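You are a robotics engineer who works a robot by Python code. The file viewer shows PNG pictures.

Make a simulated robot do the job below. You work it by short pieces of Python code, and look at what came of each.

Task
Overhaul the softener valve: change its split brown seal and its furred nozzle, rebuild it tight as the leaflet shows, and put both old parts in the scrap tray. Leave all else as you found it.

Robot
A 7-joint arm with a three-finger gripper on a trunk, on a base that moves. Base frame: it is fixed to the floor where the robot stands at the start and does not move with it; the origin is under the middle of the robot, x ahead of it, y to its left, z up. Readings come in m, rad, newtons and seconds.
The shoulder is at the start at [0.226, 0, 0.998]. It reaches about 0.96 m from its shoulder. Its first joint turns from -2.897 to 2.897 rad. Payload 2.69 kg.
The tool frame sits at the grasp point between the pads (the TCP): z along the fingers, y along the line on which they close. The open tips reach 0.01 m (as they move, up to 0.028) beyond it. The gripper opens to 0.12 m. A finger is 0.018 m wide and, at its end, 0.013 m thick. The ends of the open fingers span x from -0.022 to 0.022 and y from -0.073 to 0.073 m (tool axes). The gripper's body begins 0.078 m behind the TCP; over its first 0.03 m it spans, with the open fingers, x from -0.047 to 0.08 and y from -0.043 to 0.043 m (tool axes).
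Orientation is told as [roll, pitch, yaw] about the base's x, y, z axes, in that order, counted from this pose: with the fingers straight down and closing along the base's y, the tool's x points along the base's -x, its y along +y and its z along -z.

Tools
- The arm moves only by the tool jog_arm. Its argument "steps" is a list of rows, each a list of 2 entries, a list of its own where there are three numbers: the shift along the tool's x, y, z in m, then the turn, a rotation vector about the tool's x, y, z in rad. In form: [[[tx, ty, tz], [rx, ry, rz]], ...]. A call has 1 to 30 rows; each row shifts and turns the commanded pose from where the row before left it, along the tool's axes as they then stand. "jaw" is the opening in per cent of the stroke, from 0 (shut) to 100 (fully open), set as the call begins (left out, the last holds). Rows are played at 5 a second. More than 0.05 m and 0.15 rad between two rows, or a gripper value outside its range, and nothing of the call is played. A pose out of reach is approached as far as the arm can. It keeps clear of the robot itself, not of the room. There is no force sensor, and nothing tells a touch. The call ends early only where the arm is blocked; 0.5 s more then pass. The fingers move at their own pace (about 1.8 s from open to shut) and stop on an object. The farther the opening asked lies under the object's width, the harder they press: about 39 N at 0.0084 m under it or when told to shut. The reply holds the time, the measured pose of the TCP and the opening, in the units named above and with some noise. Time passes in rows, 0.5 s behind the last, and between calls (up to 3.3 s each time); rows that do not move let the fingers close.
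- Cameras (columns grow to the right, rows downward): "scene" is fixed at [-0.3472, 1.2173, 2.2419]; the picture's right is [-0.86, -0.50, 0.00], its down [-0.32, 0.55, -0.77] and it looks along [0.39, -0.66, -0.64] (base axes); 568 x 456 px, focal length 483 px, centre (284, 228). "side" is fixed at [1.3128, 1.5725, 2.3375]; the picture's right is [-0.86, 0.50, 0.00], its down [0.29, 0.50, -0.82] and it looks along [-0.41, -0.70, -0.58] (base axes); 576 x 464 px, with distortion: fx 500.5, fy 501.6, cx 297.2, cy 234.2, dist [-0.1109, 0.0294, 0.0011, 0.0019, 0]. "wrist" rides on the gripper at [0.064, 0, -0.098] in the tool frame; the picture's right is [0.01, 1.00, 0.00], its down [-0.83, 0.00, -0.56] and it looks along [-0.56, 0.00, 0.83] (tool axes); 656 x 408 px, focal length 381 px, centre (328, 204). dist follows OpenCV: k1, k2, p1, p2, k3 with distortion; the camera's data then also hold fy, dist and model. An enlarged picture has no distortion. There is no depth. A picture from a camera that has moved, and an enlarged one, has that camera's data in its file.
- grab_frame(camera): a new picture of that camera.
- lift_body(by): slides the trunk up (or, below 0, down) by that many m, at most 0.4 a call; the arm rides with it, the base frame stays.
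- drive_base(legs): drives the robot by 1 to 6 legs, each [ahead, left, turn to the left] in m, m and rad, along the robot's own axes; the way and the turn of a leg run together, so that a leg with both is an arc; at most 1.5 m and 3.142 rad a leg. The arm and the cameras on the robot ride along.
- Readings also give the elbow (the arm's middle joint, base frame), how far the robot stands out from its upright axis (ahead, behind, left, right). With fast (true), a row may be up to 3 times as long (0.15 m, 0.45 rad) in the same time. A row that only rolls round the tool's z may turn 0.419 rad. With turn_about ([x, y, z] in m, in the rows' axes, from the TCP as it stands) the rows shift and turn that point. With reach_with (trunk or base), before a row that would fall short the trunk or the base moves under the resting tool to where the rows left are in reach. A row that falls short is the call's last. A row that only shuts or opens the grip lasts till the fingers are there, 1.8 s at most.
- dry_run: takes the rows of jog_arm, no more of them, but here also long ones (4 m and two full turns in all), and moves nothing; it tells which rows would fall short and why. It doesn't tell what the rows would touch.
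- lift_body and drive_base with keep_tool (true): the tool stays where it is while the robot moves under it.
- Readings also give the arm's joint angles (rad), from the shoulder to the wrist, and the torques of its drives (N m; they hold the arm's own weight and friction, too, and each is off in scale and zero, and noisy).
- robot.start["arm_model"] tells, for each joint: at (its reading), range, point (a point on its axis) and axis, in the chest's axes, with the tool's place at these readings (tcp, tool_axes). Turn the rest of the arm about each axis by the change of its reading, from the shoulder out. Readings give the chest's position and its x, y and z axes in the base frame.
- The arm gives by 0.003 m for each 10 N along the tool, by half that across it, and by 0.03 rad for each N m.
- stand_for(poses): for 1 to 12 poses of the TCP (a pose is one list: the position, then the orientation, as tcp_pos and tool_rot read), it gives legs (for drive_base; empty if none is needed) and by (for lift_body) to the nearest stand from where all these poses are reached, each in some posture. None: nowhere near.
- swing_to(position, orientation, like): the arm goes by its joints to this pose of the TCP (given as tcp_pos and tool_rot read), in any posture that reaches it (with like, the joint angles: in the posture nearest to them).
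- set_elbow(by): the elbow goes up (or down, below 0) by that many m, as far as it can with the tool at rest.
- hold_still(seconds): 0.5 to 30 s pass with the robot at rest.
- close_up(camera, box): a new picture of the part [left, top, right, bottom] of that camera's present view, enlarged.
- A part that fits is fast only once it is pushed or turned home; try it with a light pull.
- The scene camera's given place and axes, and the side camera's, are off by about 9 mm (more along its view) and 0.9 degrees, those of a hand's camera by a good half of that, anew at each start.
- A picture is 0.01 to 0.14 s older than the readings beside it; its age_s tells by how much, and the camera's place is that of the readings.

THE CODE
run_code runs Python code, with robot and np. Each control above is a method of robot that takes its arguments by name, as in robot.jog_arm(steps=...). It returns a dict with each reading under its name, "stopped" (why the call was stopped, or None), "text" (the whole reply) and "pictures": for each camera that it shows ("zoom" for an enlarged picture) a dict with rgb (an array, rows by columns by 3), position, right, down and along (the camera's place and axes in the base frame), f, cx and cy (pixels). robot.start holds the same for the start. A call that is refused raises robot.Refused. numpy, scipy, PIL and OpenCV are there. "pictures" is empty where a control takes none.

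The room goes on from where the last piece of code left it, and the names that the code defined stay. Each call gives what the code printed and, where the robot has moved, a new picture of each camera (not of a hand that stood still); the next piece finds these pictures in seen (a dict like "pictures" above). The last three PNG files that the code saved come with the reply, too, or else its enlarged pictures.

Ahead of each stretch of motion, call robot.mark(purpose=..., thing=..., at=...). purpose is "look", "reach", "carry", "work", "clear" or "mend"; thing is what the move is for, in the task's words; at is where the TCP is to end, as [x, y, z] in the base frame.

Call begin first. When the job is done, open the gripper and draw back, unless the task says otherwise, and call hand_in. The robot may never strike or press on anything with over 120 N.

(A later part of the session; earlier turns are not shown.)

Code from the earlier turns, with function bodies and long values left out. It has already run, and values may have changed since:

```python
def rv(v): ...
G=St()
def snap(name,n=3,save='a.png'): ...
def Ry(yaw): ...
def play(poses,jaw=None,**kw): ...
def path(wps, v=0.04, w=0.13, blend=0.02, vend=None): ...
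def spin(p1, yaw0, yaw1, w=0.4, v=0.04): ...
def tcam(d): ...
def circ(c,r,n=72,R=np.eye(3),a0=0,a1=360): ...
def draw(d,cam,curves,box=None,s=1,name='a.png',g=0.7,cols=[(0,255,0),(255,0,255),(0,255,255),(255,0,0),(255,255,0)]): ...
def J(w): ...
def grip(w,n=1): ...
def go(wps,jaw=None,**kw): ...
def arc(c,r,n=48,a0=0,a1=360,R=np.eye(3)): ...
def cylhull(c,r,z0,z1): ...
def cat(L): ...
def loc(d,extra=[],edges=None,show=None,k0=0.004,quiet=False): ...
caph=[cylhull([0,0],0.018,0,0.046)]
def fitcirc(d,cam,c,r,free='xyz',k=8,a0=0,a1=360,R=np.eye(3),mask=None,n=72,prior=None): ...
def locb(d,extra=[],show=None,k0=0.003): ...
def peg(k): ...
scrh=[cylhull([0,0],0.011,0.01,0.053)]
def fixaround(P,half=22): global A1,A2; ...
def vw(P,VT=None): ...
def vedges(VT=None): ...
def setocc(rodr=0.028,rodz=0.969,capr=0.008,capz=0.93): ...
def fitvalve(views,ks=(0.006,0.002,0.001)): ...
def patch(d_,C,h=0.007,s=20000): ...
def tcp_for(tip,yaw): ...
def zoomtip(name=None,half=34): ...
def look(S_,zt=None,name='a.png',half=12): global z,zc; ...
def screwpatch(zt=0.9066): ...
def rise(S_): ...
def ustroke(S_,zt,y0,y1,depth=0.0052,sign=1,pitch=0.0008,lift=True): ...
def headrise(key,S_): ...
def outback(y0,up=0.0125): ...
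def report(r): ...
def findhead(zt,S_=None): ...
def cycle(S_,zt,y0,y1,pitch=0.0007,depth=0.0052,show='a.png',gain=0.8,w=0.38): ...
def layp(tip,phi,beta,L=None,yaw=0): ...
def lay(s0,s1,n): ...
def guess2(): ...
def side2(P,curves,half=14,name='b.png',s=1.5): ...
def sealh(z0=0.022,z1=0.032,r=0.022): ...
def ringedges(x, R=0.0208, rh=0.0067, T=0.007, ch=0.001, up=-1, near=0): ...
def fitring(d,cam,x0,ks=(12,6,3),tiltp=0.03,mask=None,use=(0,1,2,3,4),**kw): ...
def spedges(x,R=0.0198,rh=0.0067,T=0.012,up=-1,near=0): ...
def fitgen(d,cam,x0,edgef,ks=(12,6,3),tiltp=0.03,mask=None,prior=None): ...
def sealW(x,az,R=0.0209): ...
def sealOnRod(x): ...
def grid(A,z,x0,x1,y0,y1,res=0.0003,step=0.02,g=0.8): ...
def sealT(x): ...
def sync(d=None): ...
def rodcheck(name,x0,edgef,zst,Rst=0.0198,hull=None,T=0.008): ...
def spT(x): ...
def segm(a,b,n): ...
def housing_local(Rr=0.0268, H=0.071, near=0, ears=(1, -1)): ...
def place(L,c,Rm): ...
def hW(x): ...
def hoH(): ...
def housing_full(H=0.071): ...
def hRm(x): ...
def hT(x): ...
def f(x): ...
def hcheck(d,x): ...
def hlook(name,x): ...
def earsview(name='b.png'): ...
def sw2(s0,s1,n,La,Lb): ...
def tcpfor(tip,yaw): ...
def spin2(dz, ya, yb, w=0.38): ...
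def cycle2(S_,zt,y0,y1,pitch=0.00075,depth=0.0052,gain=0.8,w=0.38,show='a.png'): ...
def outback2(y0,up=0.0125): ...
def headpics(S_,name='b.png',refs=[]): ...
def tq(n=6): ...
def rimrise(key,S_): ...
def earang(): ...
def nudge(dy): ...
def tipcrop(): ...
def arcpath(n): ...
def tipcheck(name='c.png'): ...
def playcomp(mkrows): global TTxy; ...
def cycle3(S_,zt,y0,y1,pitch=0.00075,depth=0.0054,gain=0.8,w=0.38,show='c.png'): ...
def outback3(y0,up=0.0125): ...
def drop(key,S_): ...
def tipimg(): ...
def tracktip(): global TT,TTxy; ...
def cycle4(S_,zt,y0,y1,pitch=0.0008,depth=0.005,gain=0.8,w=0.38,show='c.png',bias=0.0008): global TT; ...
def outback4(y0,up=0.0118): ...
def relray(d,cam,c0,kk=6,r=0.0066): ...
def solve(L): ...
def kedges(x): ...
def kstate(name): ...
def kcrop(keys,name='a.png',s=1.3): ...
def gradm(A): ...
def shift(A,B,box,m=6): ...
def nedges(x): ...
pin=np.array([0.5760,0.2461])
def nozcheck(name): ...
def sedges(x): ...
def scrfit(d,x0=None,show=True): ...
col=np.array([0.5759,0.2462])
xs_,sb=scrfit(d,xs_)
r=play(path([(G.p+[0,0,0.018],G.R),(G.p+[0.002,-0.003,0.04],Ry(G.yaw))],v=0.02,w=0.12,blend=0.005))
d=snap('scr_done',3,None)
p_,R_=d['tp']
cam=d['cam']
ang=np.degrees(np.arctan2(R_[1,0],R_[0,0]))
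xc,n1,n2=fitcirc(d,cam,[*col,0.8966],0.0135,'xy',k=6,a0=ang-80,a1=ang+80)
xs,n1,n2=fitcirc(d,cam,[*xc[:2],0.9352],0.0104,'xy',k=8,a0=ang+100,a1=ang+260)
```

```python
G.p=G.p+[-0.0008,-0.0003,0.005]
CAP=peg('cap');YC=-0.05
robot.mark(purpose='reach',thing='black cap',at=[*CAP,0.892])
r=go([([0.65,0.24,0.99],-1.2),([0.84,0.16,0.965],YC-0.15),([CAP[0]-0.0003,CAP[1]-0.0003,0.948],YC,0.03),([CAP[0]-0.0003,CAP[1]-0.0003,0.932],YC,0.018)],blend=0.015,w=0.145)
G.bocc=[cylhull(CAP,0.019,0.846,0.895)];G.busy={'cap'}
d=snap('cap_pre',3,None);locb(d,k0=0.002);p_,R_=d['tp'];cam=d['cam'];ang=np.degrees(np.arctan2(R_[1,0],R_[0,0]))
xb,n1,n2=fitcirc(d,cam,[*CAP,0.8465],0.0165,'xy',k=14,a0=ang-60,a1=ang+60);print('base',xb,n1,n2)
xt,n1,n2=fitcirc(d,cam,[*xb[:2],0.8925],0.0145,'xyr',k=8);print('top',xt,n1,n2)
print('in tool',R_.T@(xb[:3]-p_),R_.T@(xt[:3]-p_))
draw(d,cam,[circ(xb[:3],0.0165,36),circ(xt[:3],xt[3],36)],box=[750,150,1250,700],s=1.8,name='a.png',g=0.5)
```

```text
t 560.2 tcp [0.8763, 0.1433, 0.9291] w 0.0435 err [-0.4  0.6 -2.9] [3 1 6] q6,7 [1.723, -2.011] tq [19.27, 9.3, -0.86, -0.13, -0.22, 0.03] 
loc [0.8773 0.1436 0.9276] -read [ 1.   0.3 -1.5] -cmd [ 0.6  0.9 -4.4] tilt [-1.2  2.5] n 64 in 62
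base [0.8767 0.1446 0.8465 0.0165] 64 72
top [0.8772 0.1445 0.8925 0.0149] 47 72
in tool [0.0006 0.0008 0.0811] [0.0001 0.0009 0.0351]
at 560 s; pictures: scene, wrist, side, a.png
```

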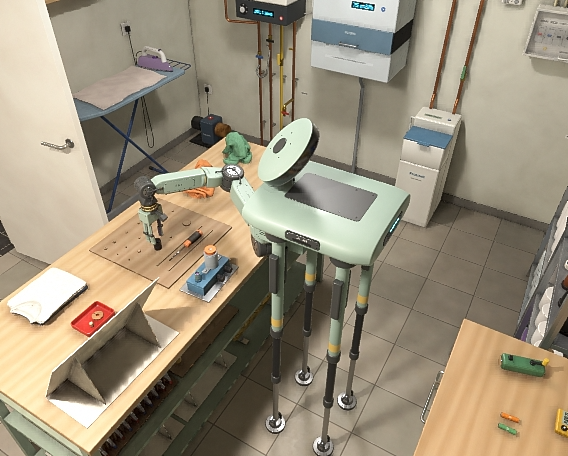

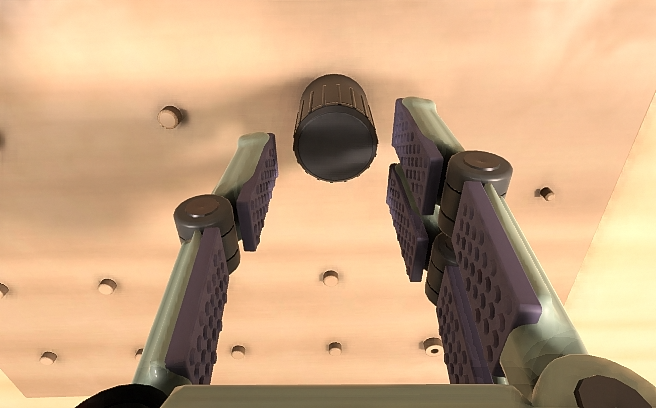

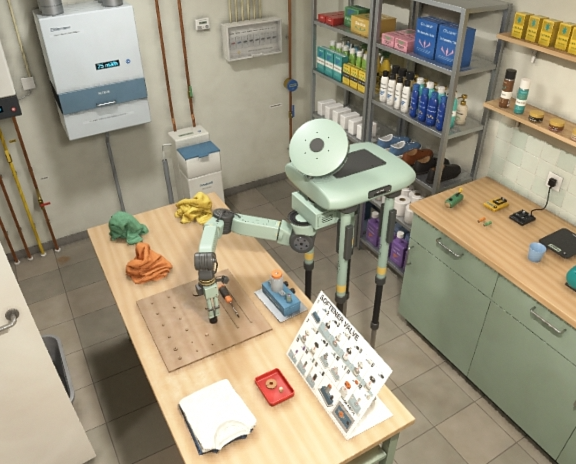

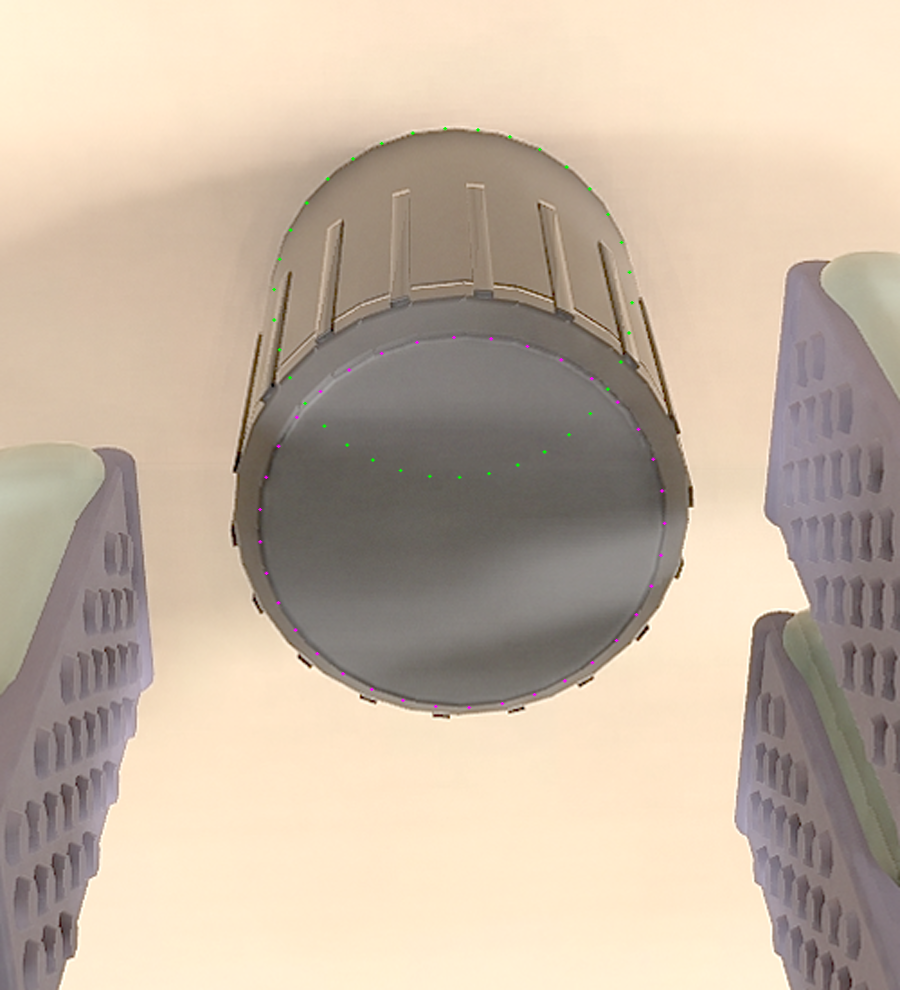

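```python
CAP=np.array([0.877,0.1446])
r=go([([G.p[0]-0.0003,G.p[1]+0.0004,G.p[2]-0.0355],YC,0.016)])
d=snap('cap_low',3,None);locb(d,k0=0.002);p_,R_=d['tp']
off=R_.T@(np.array([*CAP,0.8465])-p_);print('in tool',off);CZ=off[2]
def cedges(x):
    R=rv([x[3],x[4],0]);c=np.array(x[:3])  # c: bottom centre, tool frame
    return [arc(c,0.0165,24,-55,55,R=R),arc(c-R[:,2]*0.046,0.0149,48,R=R)]
def capfit(d,x0,ks=(5,3)):
    p_,R_=d['tp'];cam=d['cam'];ang=np.degrees(np.arctan2(R_[1,0],R_[0,0]))
    x,P=fitgen(d,tcam(d),x0,cedges,ks=ks,tiltp=0.02)
    cb=p_+R_@x[:3];print('cap bottom',cb,'need',np.round((col-cb[:2])*1000,1),'axis',R_@rv([x[3],x[4],0])[:,2])
    draw(d,cam,[P@R_.T+p_,circ([*col,0.8966],0.0135,48)],box=[800,230,1220,800],s=1.7,name='a.png',g=0.5)
    side2([*pin,0.915],[circ(cb,0.0165,36)],half=6,name='c.png');return x,cb
if abs(off[0])<0.0015 and abs(off[1]-0.0005)<0.002:
    r=grip(0.02)
    robot.mark(purpose='carry',thing='black cap: over the screen onto the collar',at=[*col,0.95])
    p0=G.p.copy();YP=1.55;ez=0.002
    r=go([(p0+[0,0,0.015],YC,0.012),(p0+[-0.01,0.004,0.06],YC+0.1),([0.76,0.19,1.0],0.65),([0.62,0.238,1.005],YP-0.05),([col[0]+0.001,col[1]+0.0003,0.998],YP,0.025),([col[0]+0.001,col[1]+0.0003,0.9086+CZ+ez],YP,0.012)],blend=0.008,w=0.145)
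    d=snap('cap_pin',3,None);loc(d,caph,k0=0.002)
    xc_,cb=capfit(d,[off[0],0.0005,CZ,0,0],ks=(8,5,3))
```

```text
t 561.5 tcp [0.8764, 0.1455, 0.893] w 0.0435 err [-0.   2.4 -3.5] [ 1 -1  6] q6,7 [1.676, -1.995] tq [18.55, 8.98, -0.42, -0.06, -0.21, -0.04] 
loc [0.8761 0.1452 0.8921] -read [-0.3 -0.3 -0.9] -cmd [-0.3  2.1 -4.4] tilt [0.  0.9] n 47 in 45
in tool [-0.001  -0.0006  0.0456]
t 562.4 tcp [0.8764, 0.1455, 0.8929] w 0.0324 err [-0.   2.4 -3.6] [ 1 -1  6] q6,7 [1.676, -1.995] tq [18.6, 9.38, -0.85, -0.12, -0.13, -0.12] 
t 566.6 tcp [0.5737, 0.2469, 0.953] w 0.0324 err [-3.2  0.4 -3.2] [4 0 7] q6,7 [1.696, -2.646] tq [12.07, 6.13, -2.95, -0.15, -0.08, -0.07] 
loc [0.5751 0.2461 0.9522] -read [ 1.4 -0.8 -0.8] -cmd [-1.8 -0.4 -4. ] tilt [0.3 4.1] n 44 in 44
fit [-0.0013  0.0001  0.0474  0.004   0.0199] in 59 of 72
cap bottom [0.5751 0.2477 0.9049] need [ 0.8 -1.5] axis [ 0.004  -0.0159 -0.9999]
at 567 s; pictures: scene, wrist, side, a.png, c.png
```

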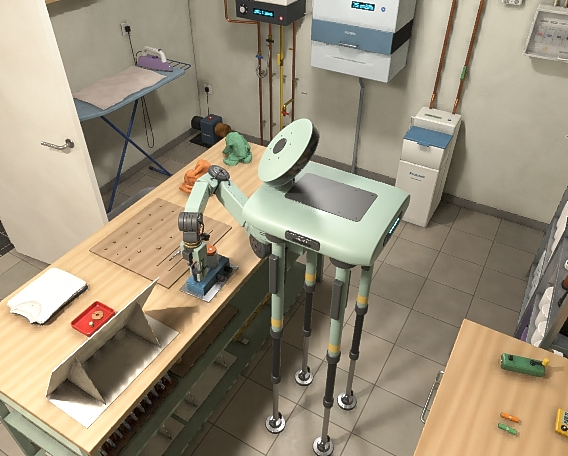

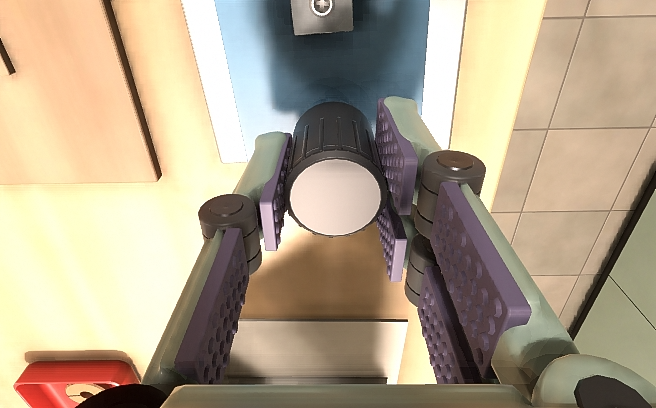

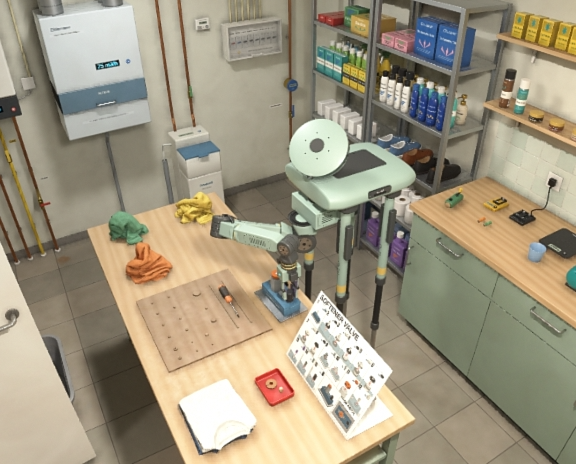

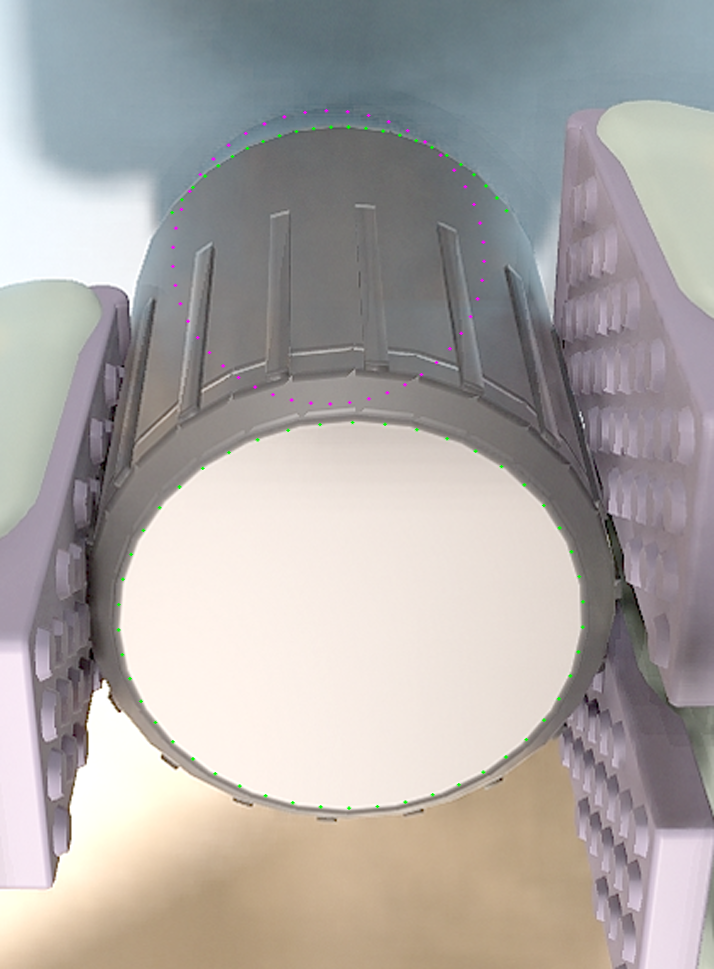

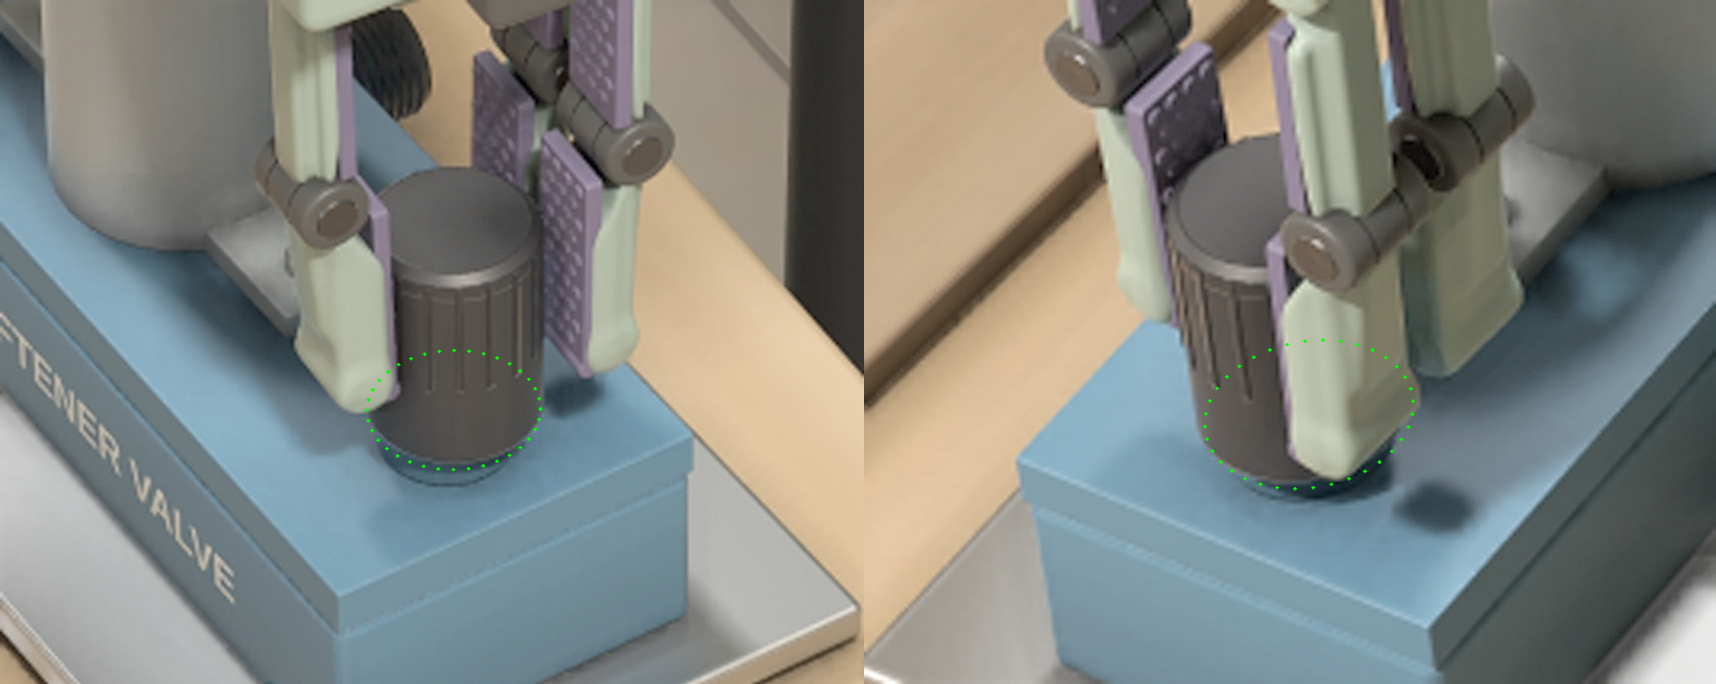

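```python
def capfit2(name):
    d=snap(name,3,None);loc(d,caph,k0=0.002);p_,R_=d['tp'];cam=d['cam'];c_=tcam(d)['position']
    x,P=fitgen(d,tcam(d),xc_,cedges,ks=(6,3),tiltp=0.02)
    xb=c_+(x[:3]-c_)*(0.046-c_[2])/(x[2]-c_[2]);cb=p_+R_@xb;print('in tool',xb,'cap bottom',cb,'need',np.round((col-cb[:2])*1000,1),'axis',R_@rv([x[3],x[4],0])[:,2])
    draw(d,cam,[P@R_.T+p_,circ([*col,0.8966],0.0135,48)],box=[800,230,1220,800],s=1.3,name='a.png',g=0.5)
    side2([*pin,0.915],[circ(cb,0.0165,36)],half=6,name='c.png');return xb,cb
col=np.array([0.576,0.2462])
r=play([(G.p+[0.0007,-0.0009,0],G.R)])
xb_,cb=capfit2('cap_pin2')
```

```text
t 567.0 tcp [0.5767, 0.246, 0.952] w 0.0324 err [-0.9  0.4 -4.2] [4 0 7] q6,7 [1.698, -2.651] tq [12.09, 5.93, -3.72, -0.08, -0.05, -0.08] 
loc [0.5766 0.2454 0.9521] -read [-0.1 -0.6  0.1] -cmd [-1.  -0.2 -4.1] tilt [0.2 3.7] n 45 in 45
fit [-0.0013  0.0001  0.0474  0.0042  0.0197] in 58 of 72
in tool [-0.0007  0.      0.046 ] cap bottom [0.5766 0.2463 0.9061] need [-0.6 -0.1] axis [ 0.0041 -0.016  -0.9999]
at 567 s; pictures: scene, wrist, side, a.png, c.png
```

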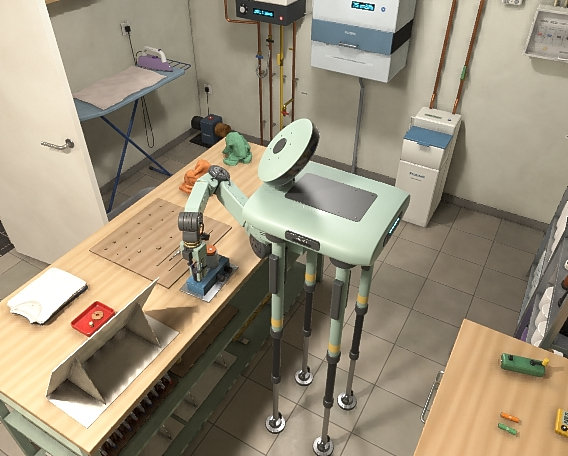

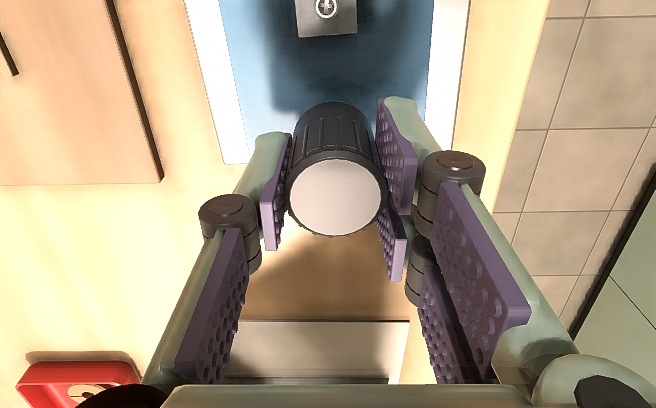

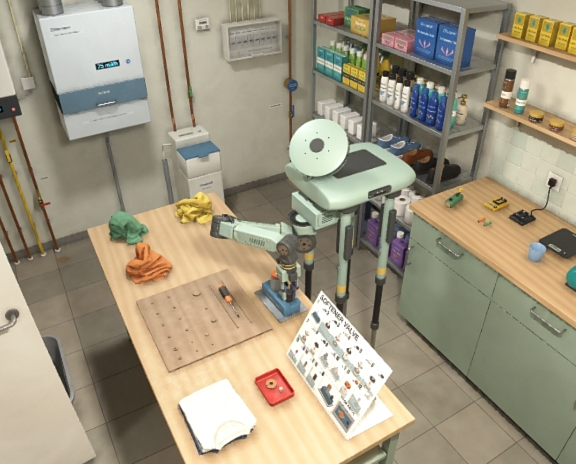

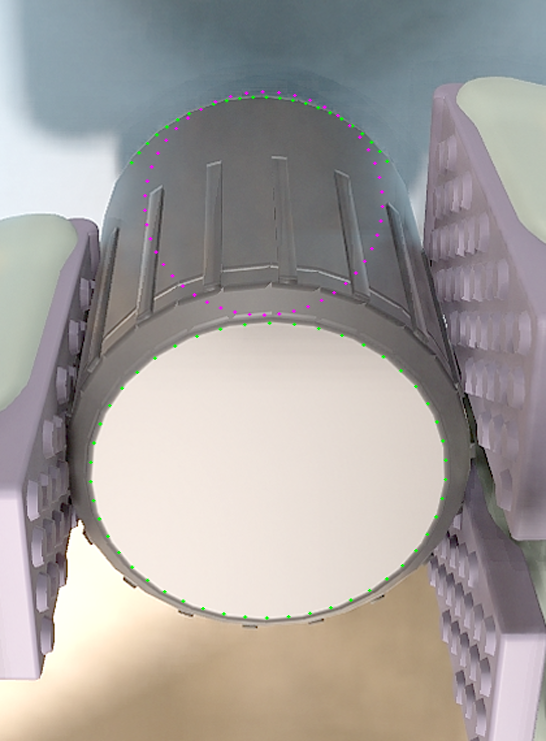

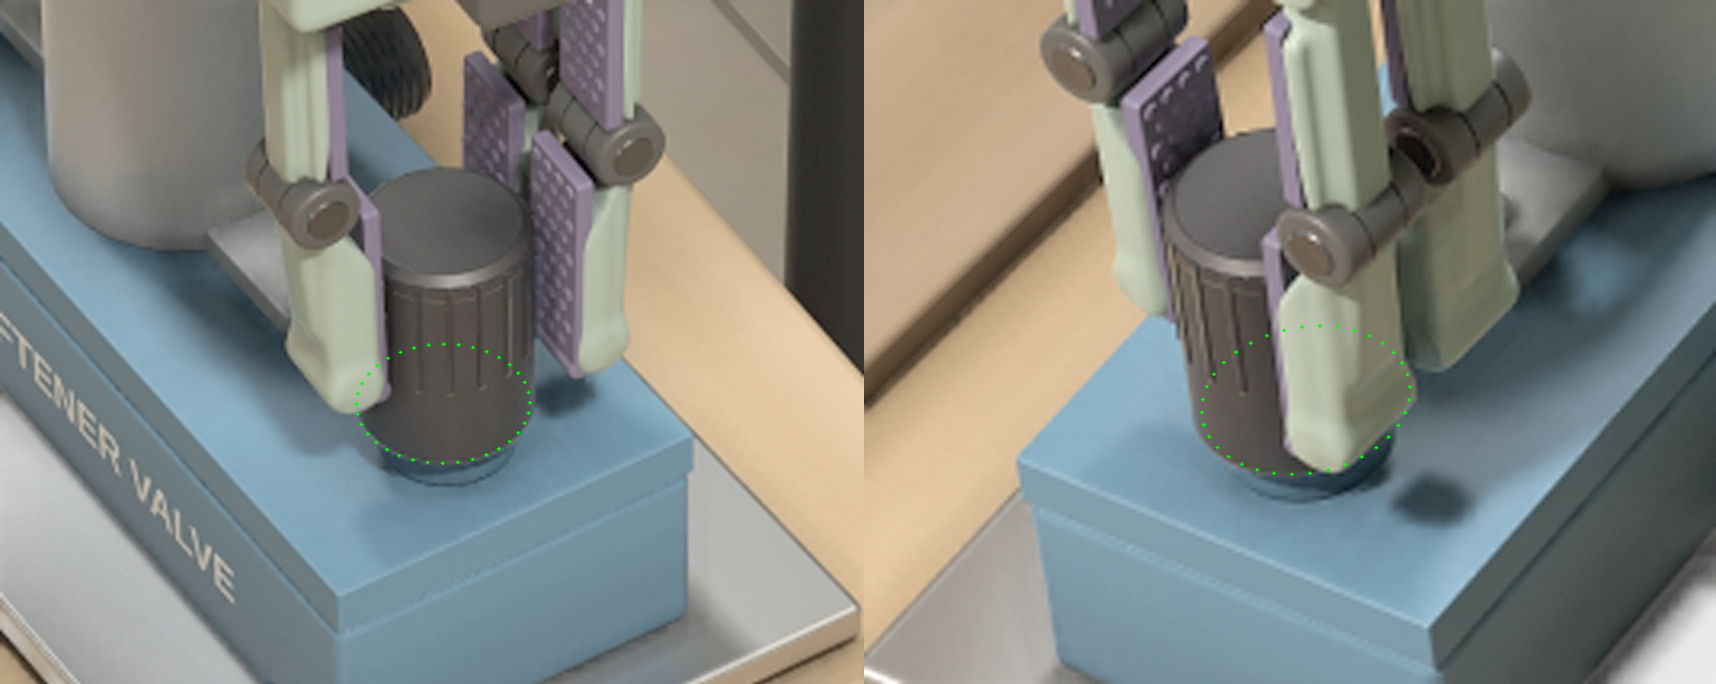

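```python
p0=G.p+[-0.0002,0,0]
r=play([(p0+[0,0,-dz],G.R) for dz in(0.0015,0.003,0.005)])
xb_,cb=capfit2('cap_pin3')
```

```text
t 567.8 tcp [0.5754, 0.2456, 0.9486] w 0.0324 err [-2.   0.  -2.6] [4 2 7] q6,7 [1.695, -2.651] tq [11.96, 4.95, -2.17, -0.25, -0.53, -0.07] 
loc [0.5763 0.2449 0.9484] -read [ 0.9 -0.7 -0.2] -cmd [-1.1 -0.7 -2.8] tilt [-2.   3.3] n 45 in 45
fit [-0.0012  0.0001  0.0474  0.0015  0.0231] in 51 of 72
in tool [-0.0005  0.0001  0.046 ] cap bottom [0.5761 0.2456 0.9024] need [-0.1  0.6] axis [-0.0008 -0.0198 -0.9998]
at 568 s; pictures: scene, wrist, side, a.png, c.png
```

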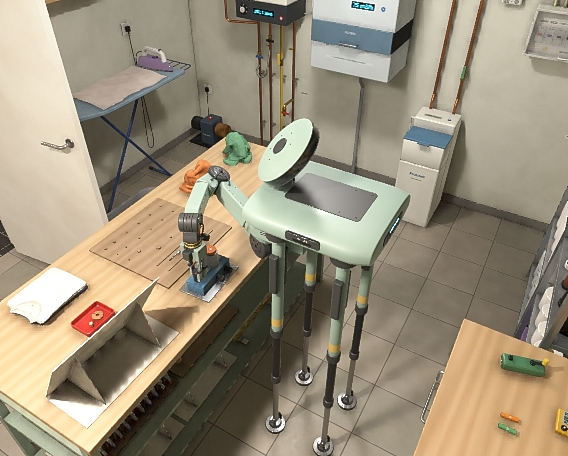

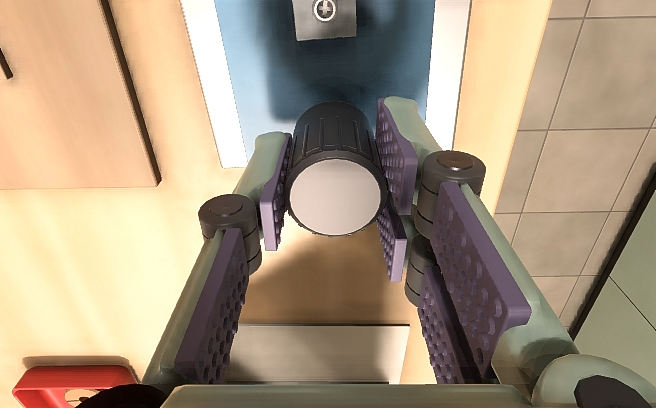

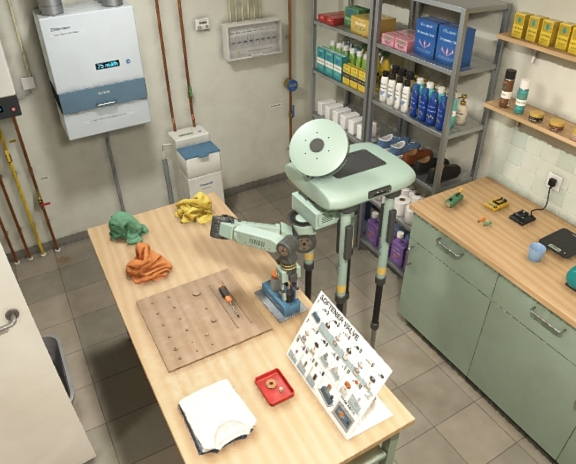

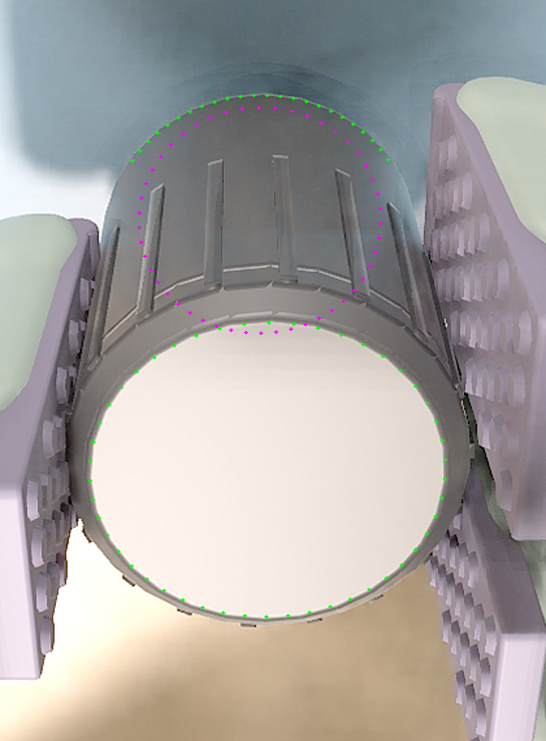

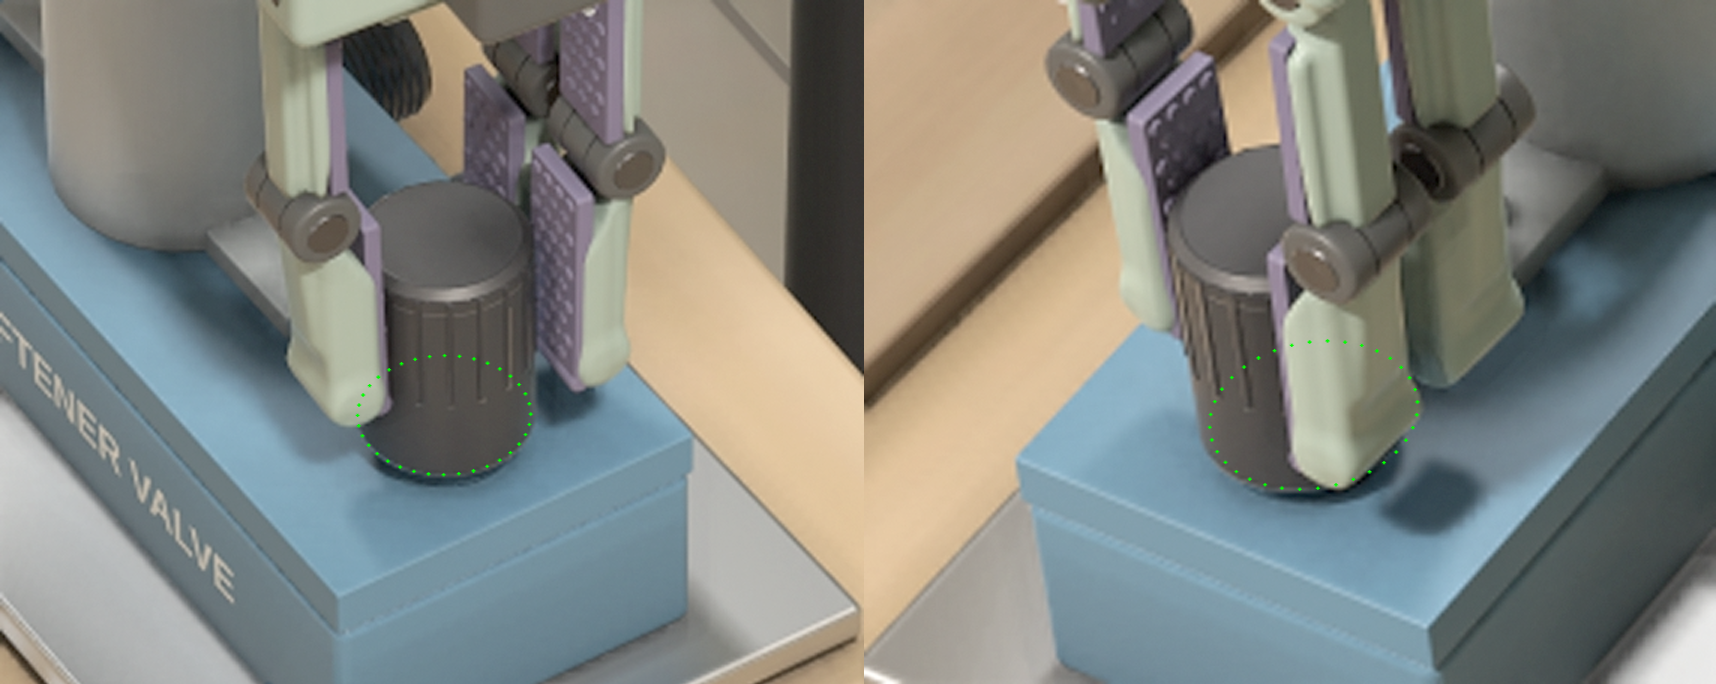

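```python
CC=np.array([0.5772,0.2464])
def capturn(y1,off,pitch=0.002,w=0.38):
    z0=G.p[2];ps_=[]
    for p,R in spin(G.p+[0,0,pitch*(y1-G.yaw)/2/np.pi],G.yaw,y1,w=w):
        ps_.append((np.array([*CC,p[2]])-R@[off[0],off[1],0],R))
    r=play(ps_);G.yaw=y1;return r
robot.mark(purpose='work',thing='black cap: screw on',at=[*col,0.9466])
r=capturn(-3.9,xb_)
xb_,cb=capfit2('cap_s1');print(r['joint angles'])
```

```text
t 571.4 tcp [0.5773, 0.2449, 0.9469] w 0.032 err [-0.3 -1.2 -2.6] [-4  5  6] q6,7 [1.548, 2.714] tq [12.0, 5.73, -4.95, -0.76, -0.15, -0.01] 
loc [0.577  0.2454 0.947 ] -read [-0.3  0.5  0.1] -cmd [-0.6 -0.7 -2.5] tilt [-3.6 -2.6] n 62 in 47
fit [-0.0009  0.      0.0463  0.0043  0.0047] in 58 of 72
in tool [-0.0008  0.      0.046 ] cap bottom [0.5763 0.2459 0.901 ] need [-0.3  0.3] axis [ 0.0027 -0.0027 -1.    ]
[0.531, 1.946, -1.157, 2.414, -1.014, 1.548, 2.714]
at 571 s; pictures: scene, wrist, side, a.png, c.png
```

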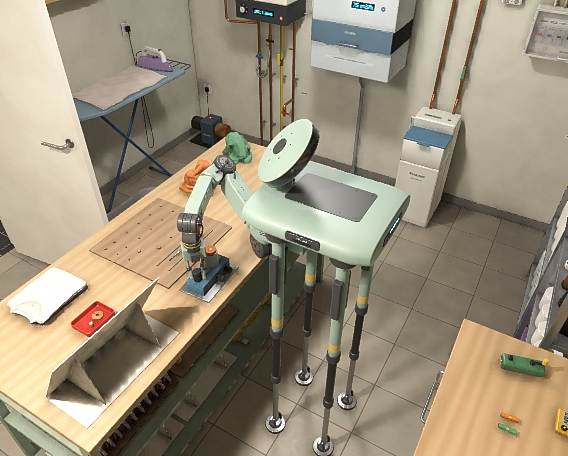

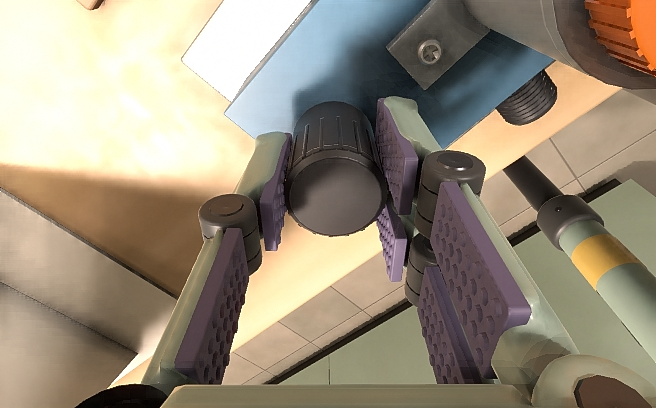

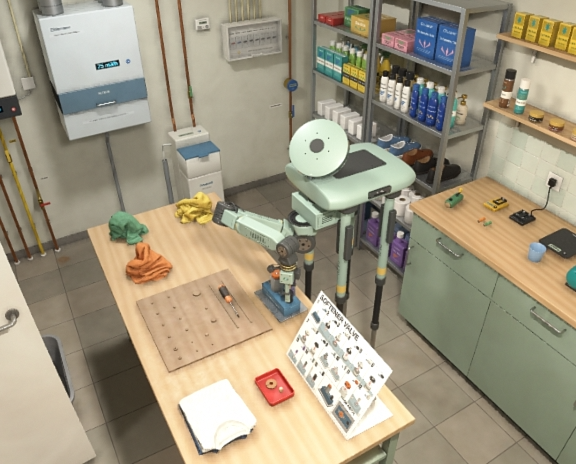

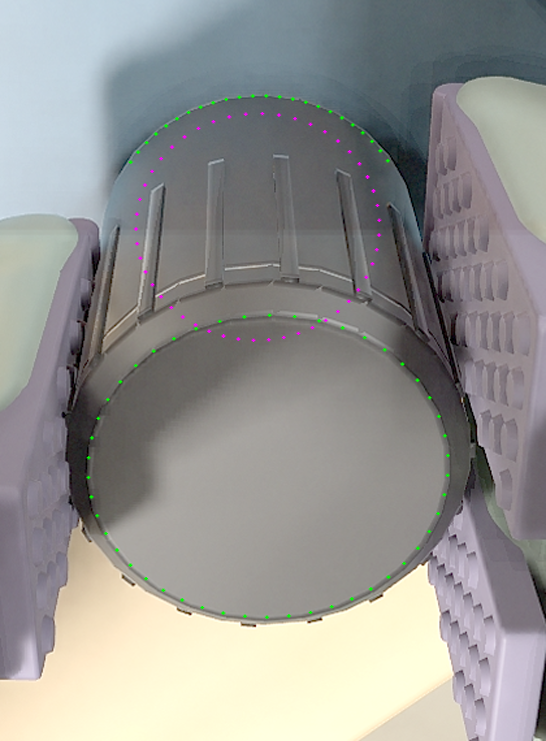

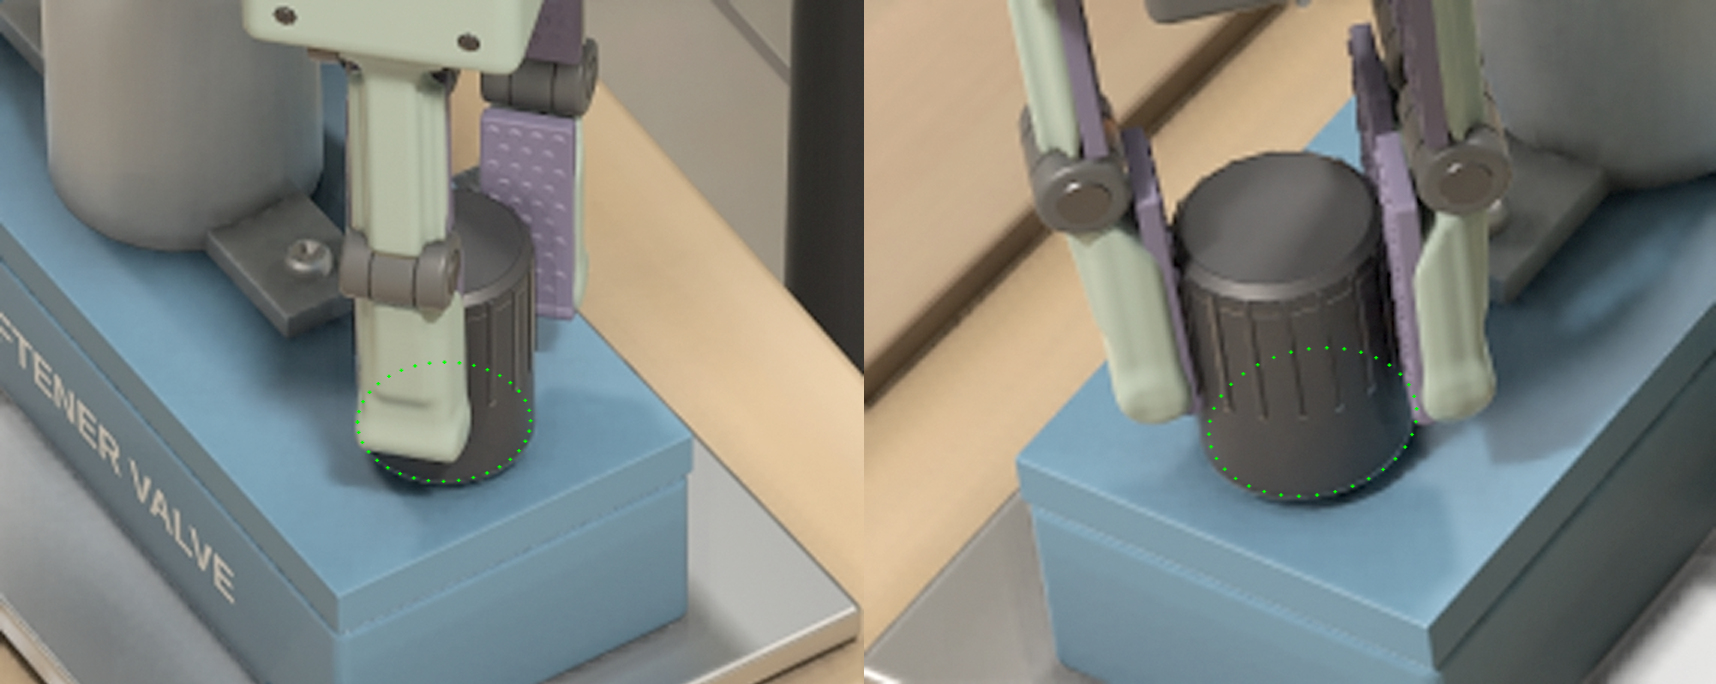

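```python
def capregrip(y0):
    z0=G.p[2]
    first=(np.array([*CC,z0]),G.R);p0=G.p.copy();G.p=first[0];rows=[first]+spin(first[0],G.yaw,y0,w=0.41);G.p=p0
    r=play(rows,jaw=J(0.046));G.yaw=y0
    return grip(0.02)
def capoff(name):
    # cap's axis in the hand, from its known place on the valve
    d=snap(name,3,None);loc(d,caph,k0=0.002);p_,R_=d['tp']
    x,P=fitgen(d,tcam(d),[-0.0005,0,0.046,0,0],cedges,ks=(8,5,3),tiltp=0.02)
    off=R_.T@(np.array([*col,0.915])-p_);print('off by pose',off,'by fit',x[:3],'bottom z',(p_+R_@x[:3])[2])
    draw(d,d['cam'],[P@R_.T+p_],box=[800,230,1220,800],s=1.3,name='a.png',g=0.5)
    return np.array([0.5*(off[0]+x[0]),x[1]])
r=capregrip(1.55);off=capoff('cap_g2')
r=capturn(-3.9,off)
capoff('cap_s2');side2([*pin,0.915],[circ([*col,0.9425],0.0149,36),circ([*col,0.8966],0.0165,36)],half=6,name='c.png')
```

```text
t 575.5 tcp [0.577, 0.247, 0.9457] w 0.0458 err [-0.2  0.6 -3.8] [2 5 6] q6,7 [1.758, -2.615] tq [12.25, 6.38, -3.13, -0.09, -0.06, -0.03] 
t 576.4 tcp [0.5758, 0.2471, 0.9454] w 0.0324 err [-1.4  0.7 -4.1] [2 8 7] q6,7 [1.759, -2.616] tq [12.66, 6.51, -3.84, -0.79, -0.13, -0.05] 
loc [0.5764 0.2461 0.9461] -read [ 0.6 -1.   0.7] -cmd [-0.8 -0.3 -3.4] tilt [-6.2  1.7] n 45 in 44
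fit [-0.0001 -0.      0.047   0.0054  0.0219] in 52 of 72
off by pose [-0.0001  0.0002  0.0311] by fit [-0.0001 -0.      0.047 ] bottom z 0.8991525316367376
t 580.1 tcp [0.5757, 0.2464, 0.9449] w 0.0324 err [-1.5  0.1 -2.8] [-2  4  6] q6,7 [1.557, 2.723] tq [11.97, 5.8, -3.72, 0.06, 0.44, -0.05] 
loc [0.5762 0.2461 0.945 ] -read [ 0.5 -0.3  0.1] -cmd [-1.  -0.3 -2.7] tilt [-3.6 -0.9] n 62 in 46
fit [ 0.0008  0.      0.0437  0.0044 -0.0004] in 39 of 72
off by pose [-0.0002 -0.0001  0.03  ] by fit [0.0008 0.     0.0437] bottom z 0.9012674143619658
at 580 s; pictures: scene, wrist, side, a.png, c.png
```

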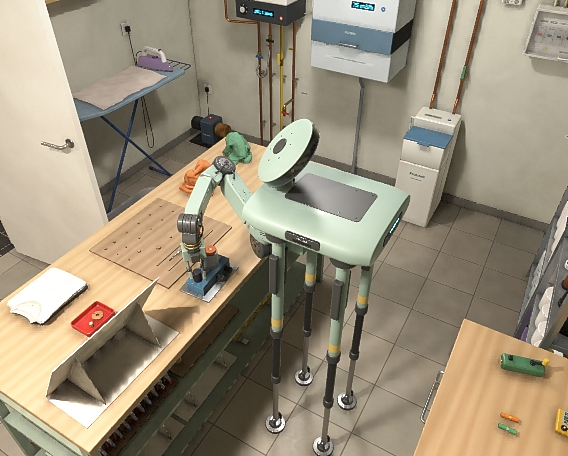

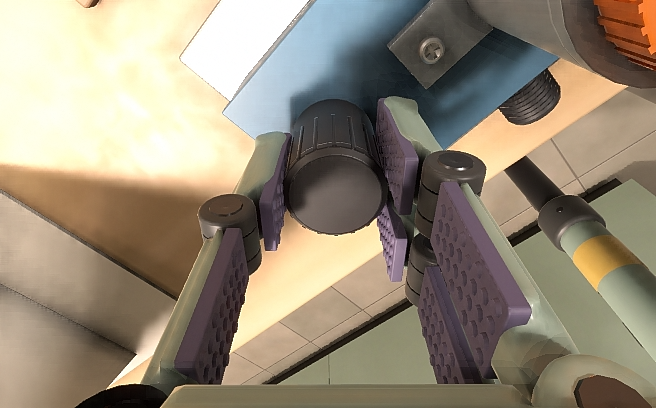

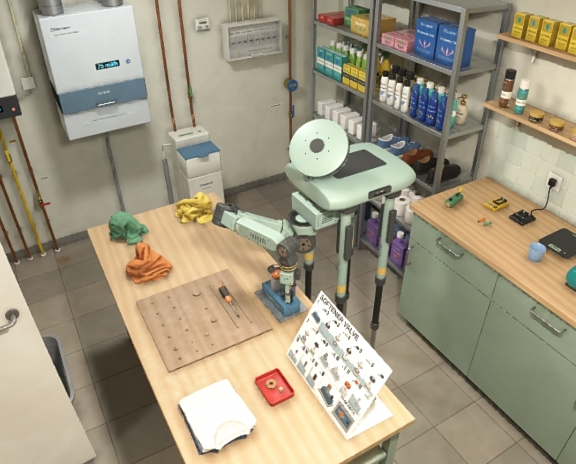

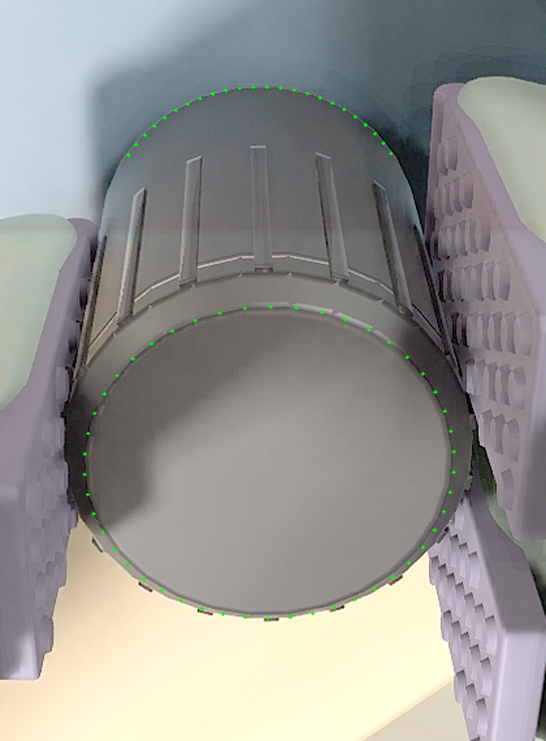

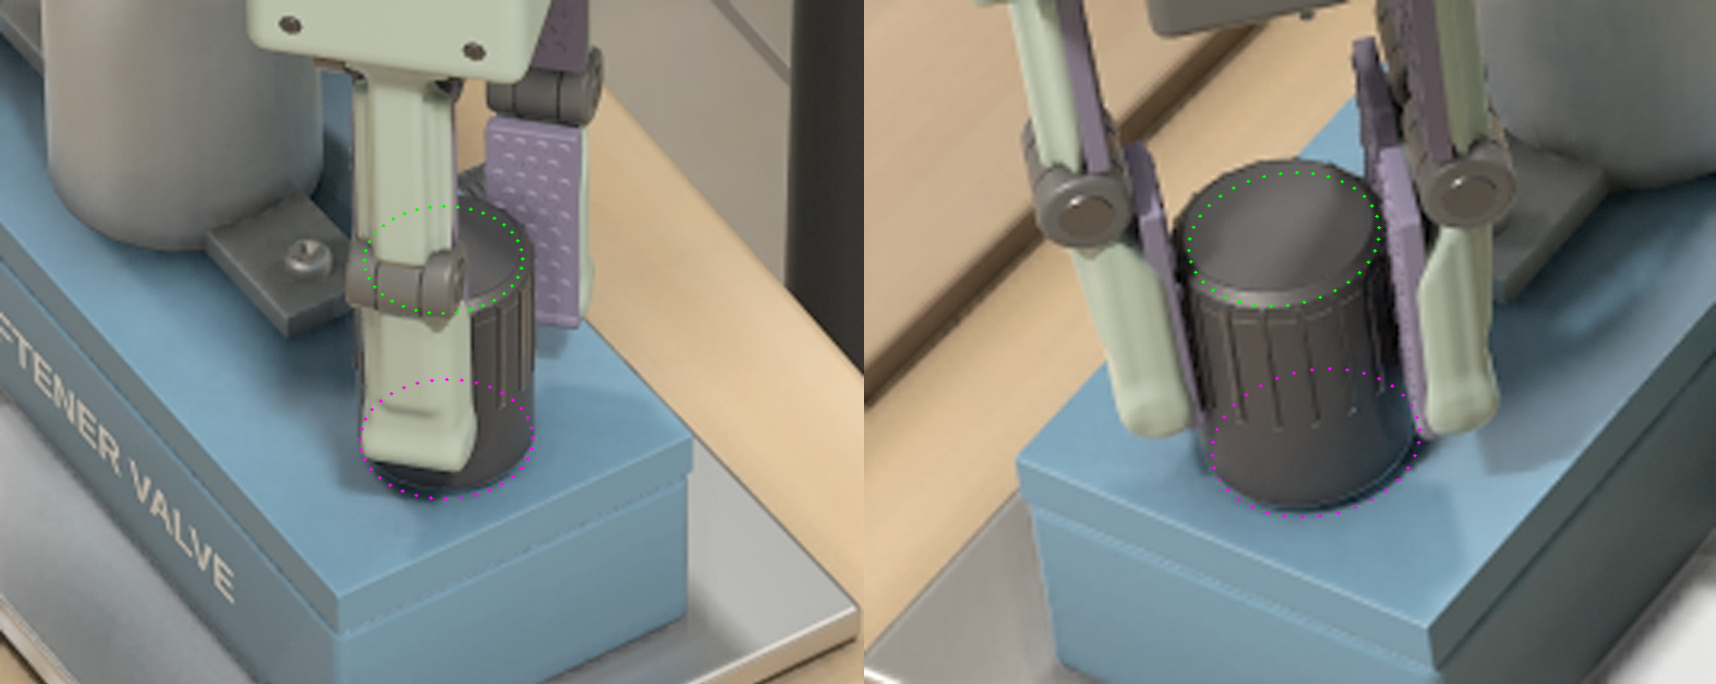

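```python
r=capregrip(1.55);off=capoff('cap_g3')
r=capturn(-3.2,np.clip(off,-0.0008,0.0008))
capoff('cap_s3');side2([*pin,0.915],[circ([*col,0.9425],0.0149,36),circ([*col,0.8966],0.0165,36)],half=6,name='c.png')
```

```text
t 583.9 tcp [0.576, 0.2461, 0.9447] w 0.0464 err [-1.2 -0.3 -3. ] [-1  3  5] q6,7 [1.759, -2.613] tq [12.86, 6.07, -2.67, -0.16, -0.09, -0.05] 
t 584.8 tcp [0.5758, 0.2461, 0.9447] w 0.0324 err [-1.4 -0.3 -3. ] [1 4 8] q6,7 [1.759, -2.615] tq [13.14, 6.17, -3.2, -0.21, -0.01, 0.0] 
loc [0.5763 0.2458 0.9443] -read [ 0.5 -0.3 -0.4] -cmd [-0.9 -0.6 -3.5] tilt [-3.5  1.3] n 45 in 45
fit [-0.0004  0.      0.0468  0.0022  0.0207] in 45 of 72
off by pose [-0.0004  0.0002  0.0293] by fit [-0.0004  0.      0.0468] bottom z 0.8975194964674343
t 588.0 tcp [0.5762, 0.2466, 0.9423] w 0.0324 err [-1.4  0.2 -3.9] [-1  0  3] q6,7 [1.581, 2.049] tq [11.92, 5.78, -3.42, -0.04, -0.12, -0.03] 
loc [0.5764 0.2461 0.9442] -read [ 0.2 -0.5  1.9] -cmd [-1.1 -0.3 -2. ] tilt [ 0.  -1.8] n 65 in 65
fit [0.0007 0.0001 0.0438 0.0044 0.012 ] in 43 of 71
off by pose [-0.0004 -0.0001  0.0292] by fit [0.0007 0.0001 0.0438] bottom z 0.9004032137427914
at 588 s; pictures: scene, wrist, side, a.png, c.png
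```

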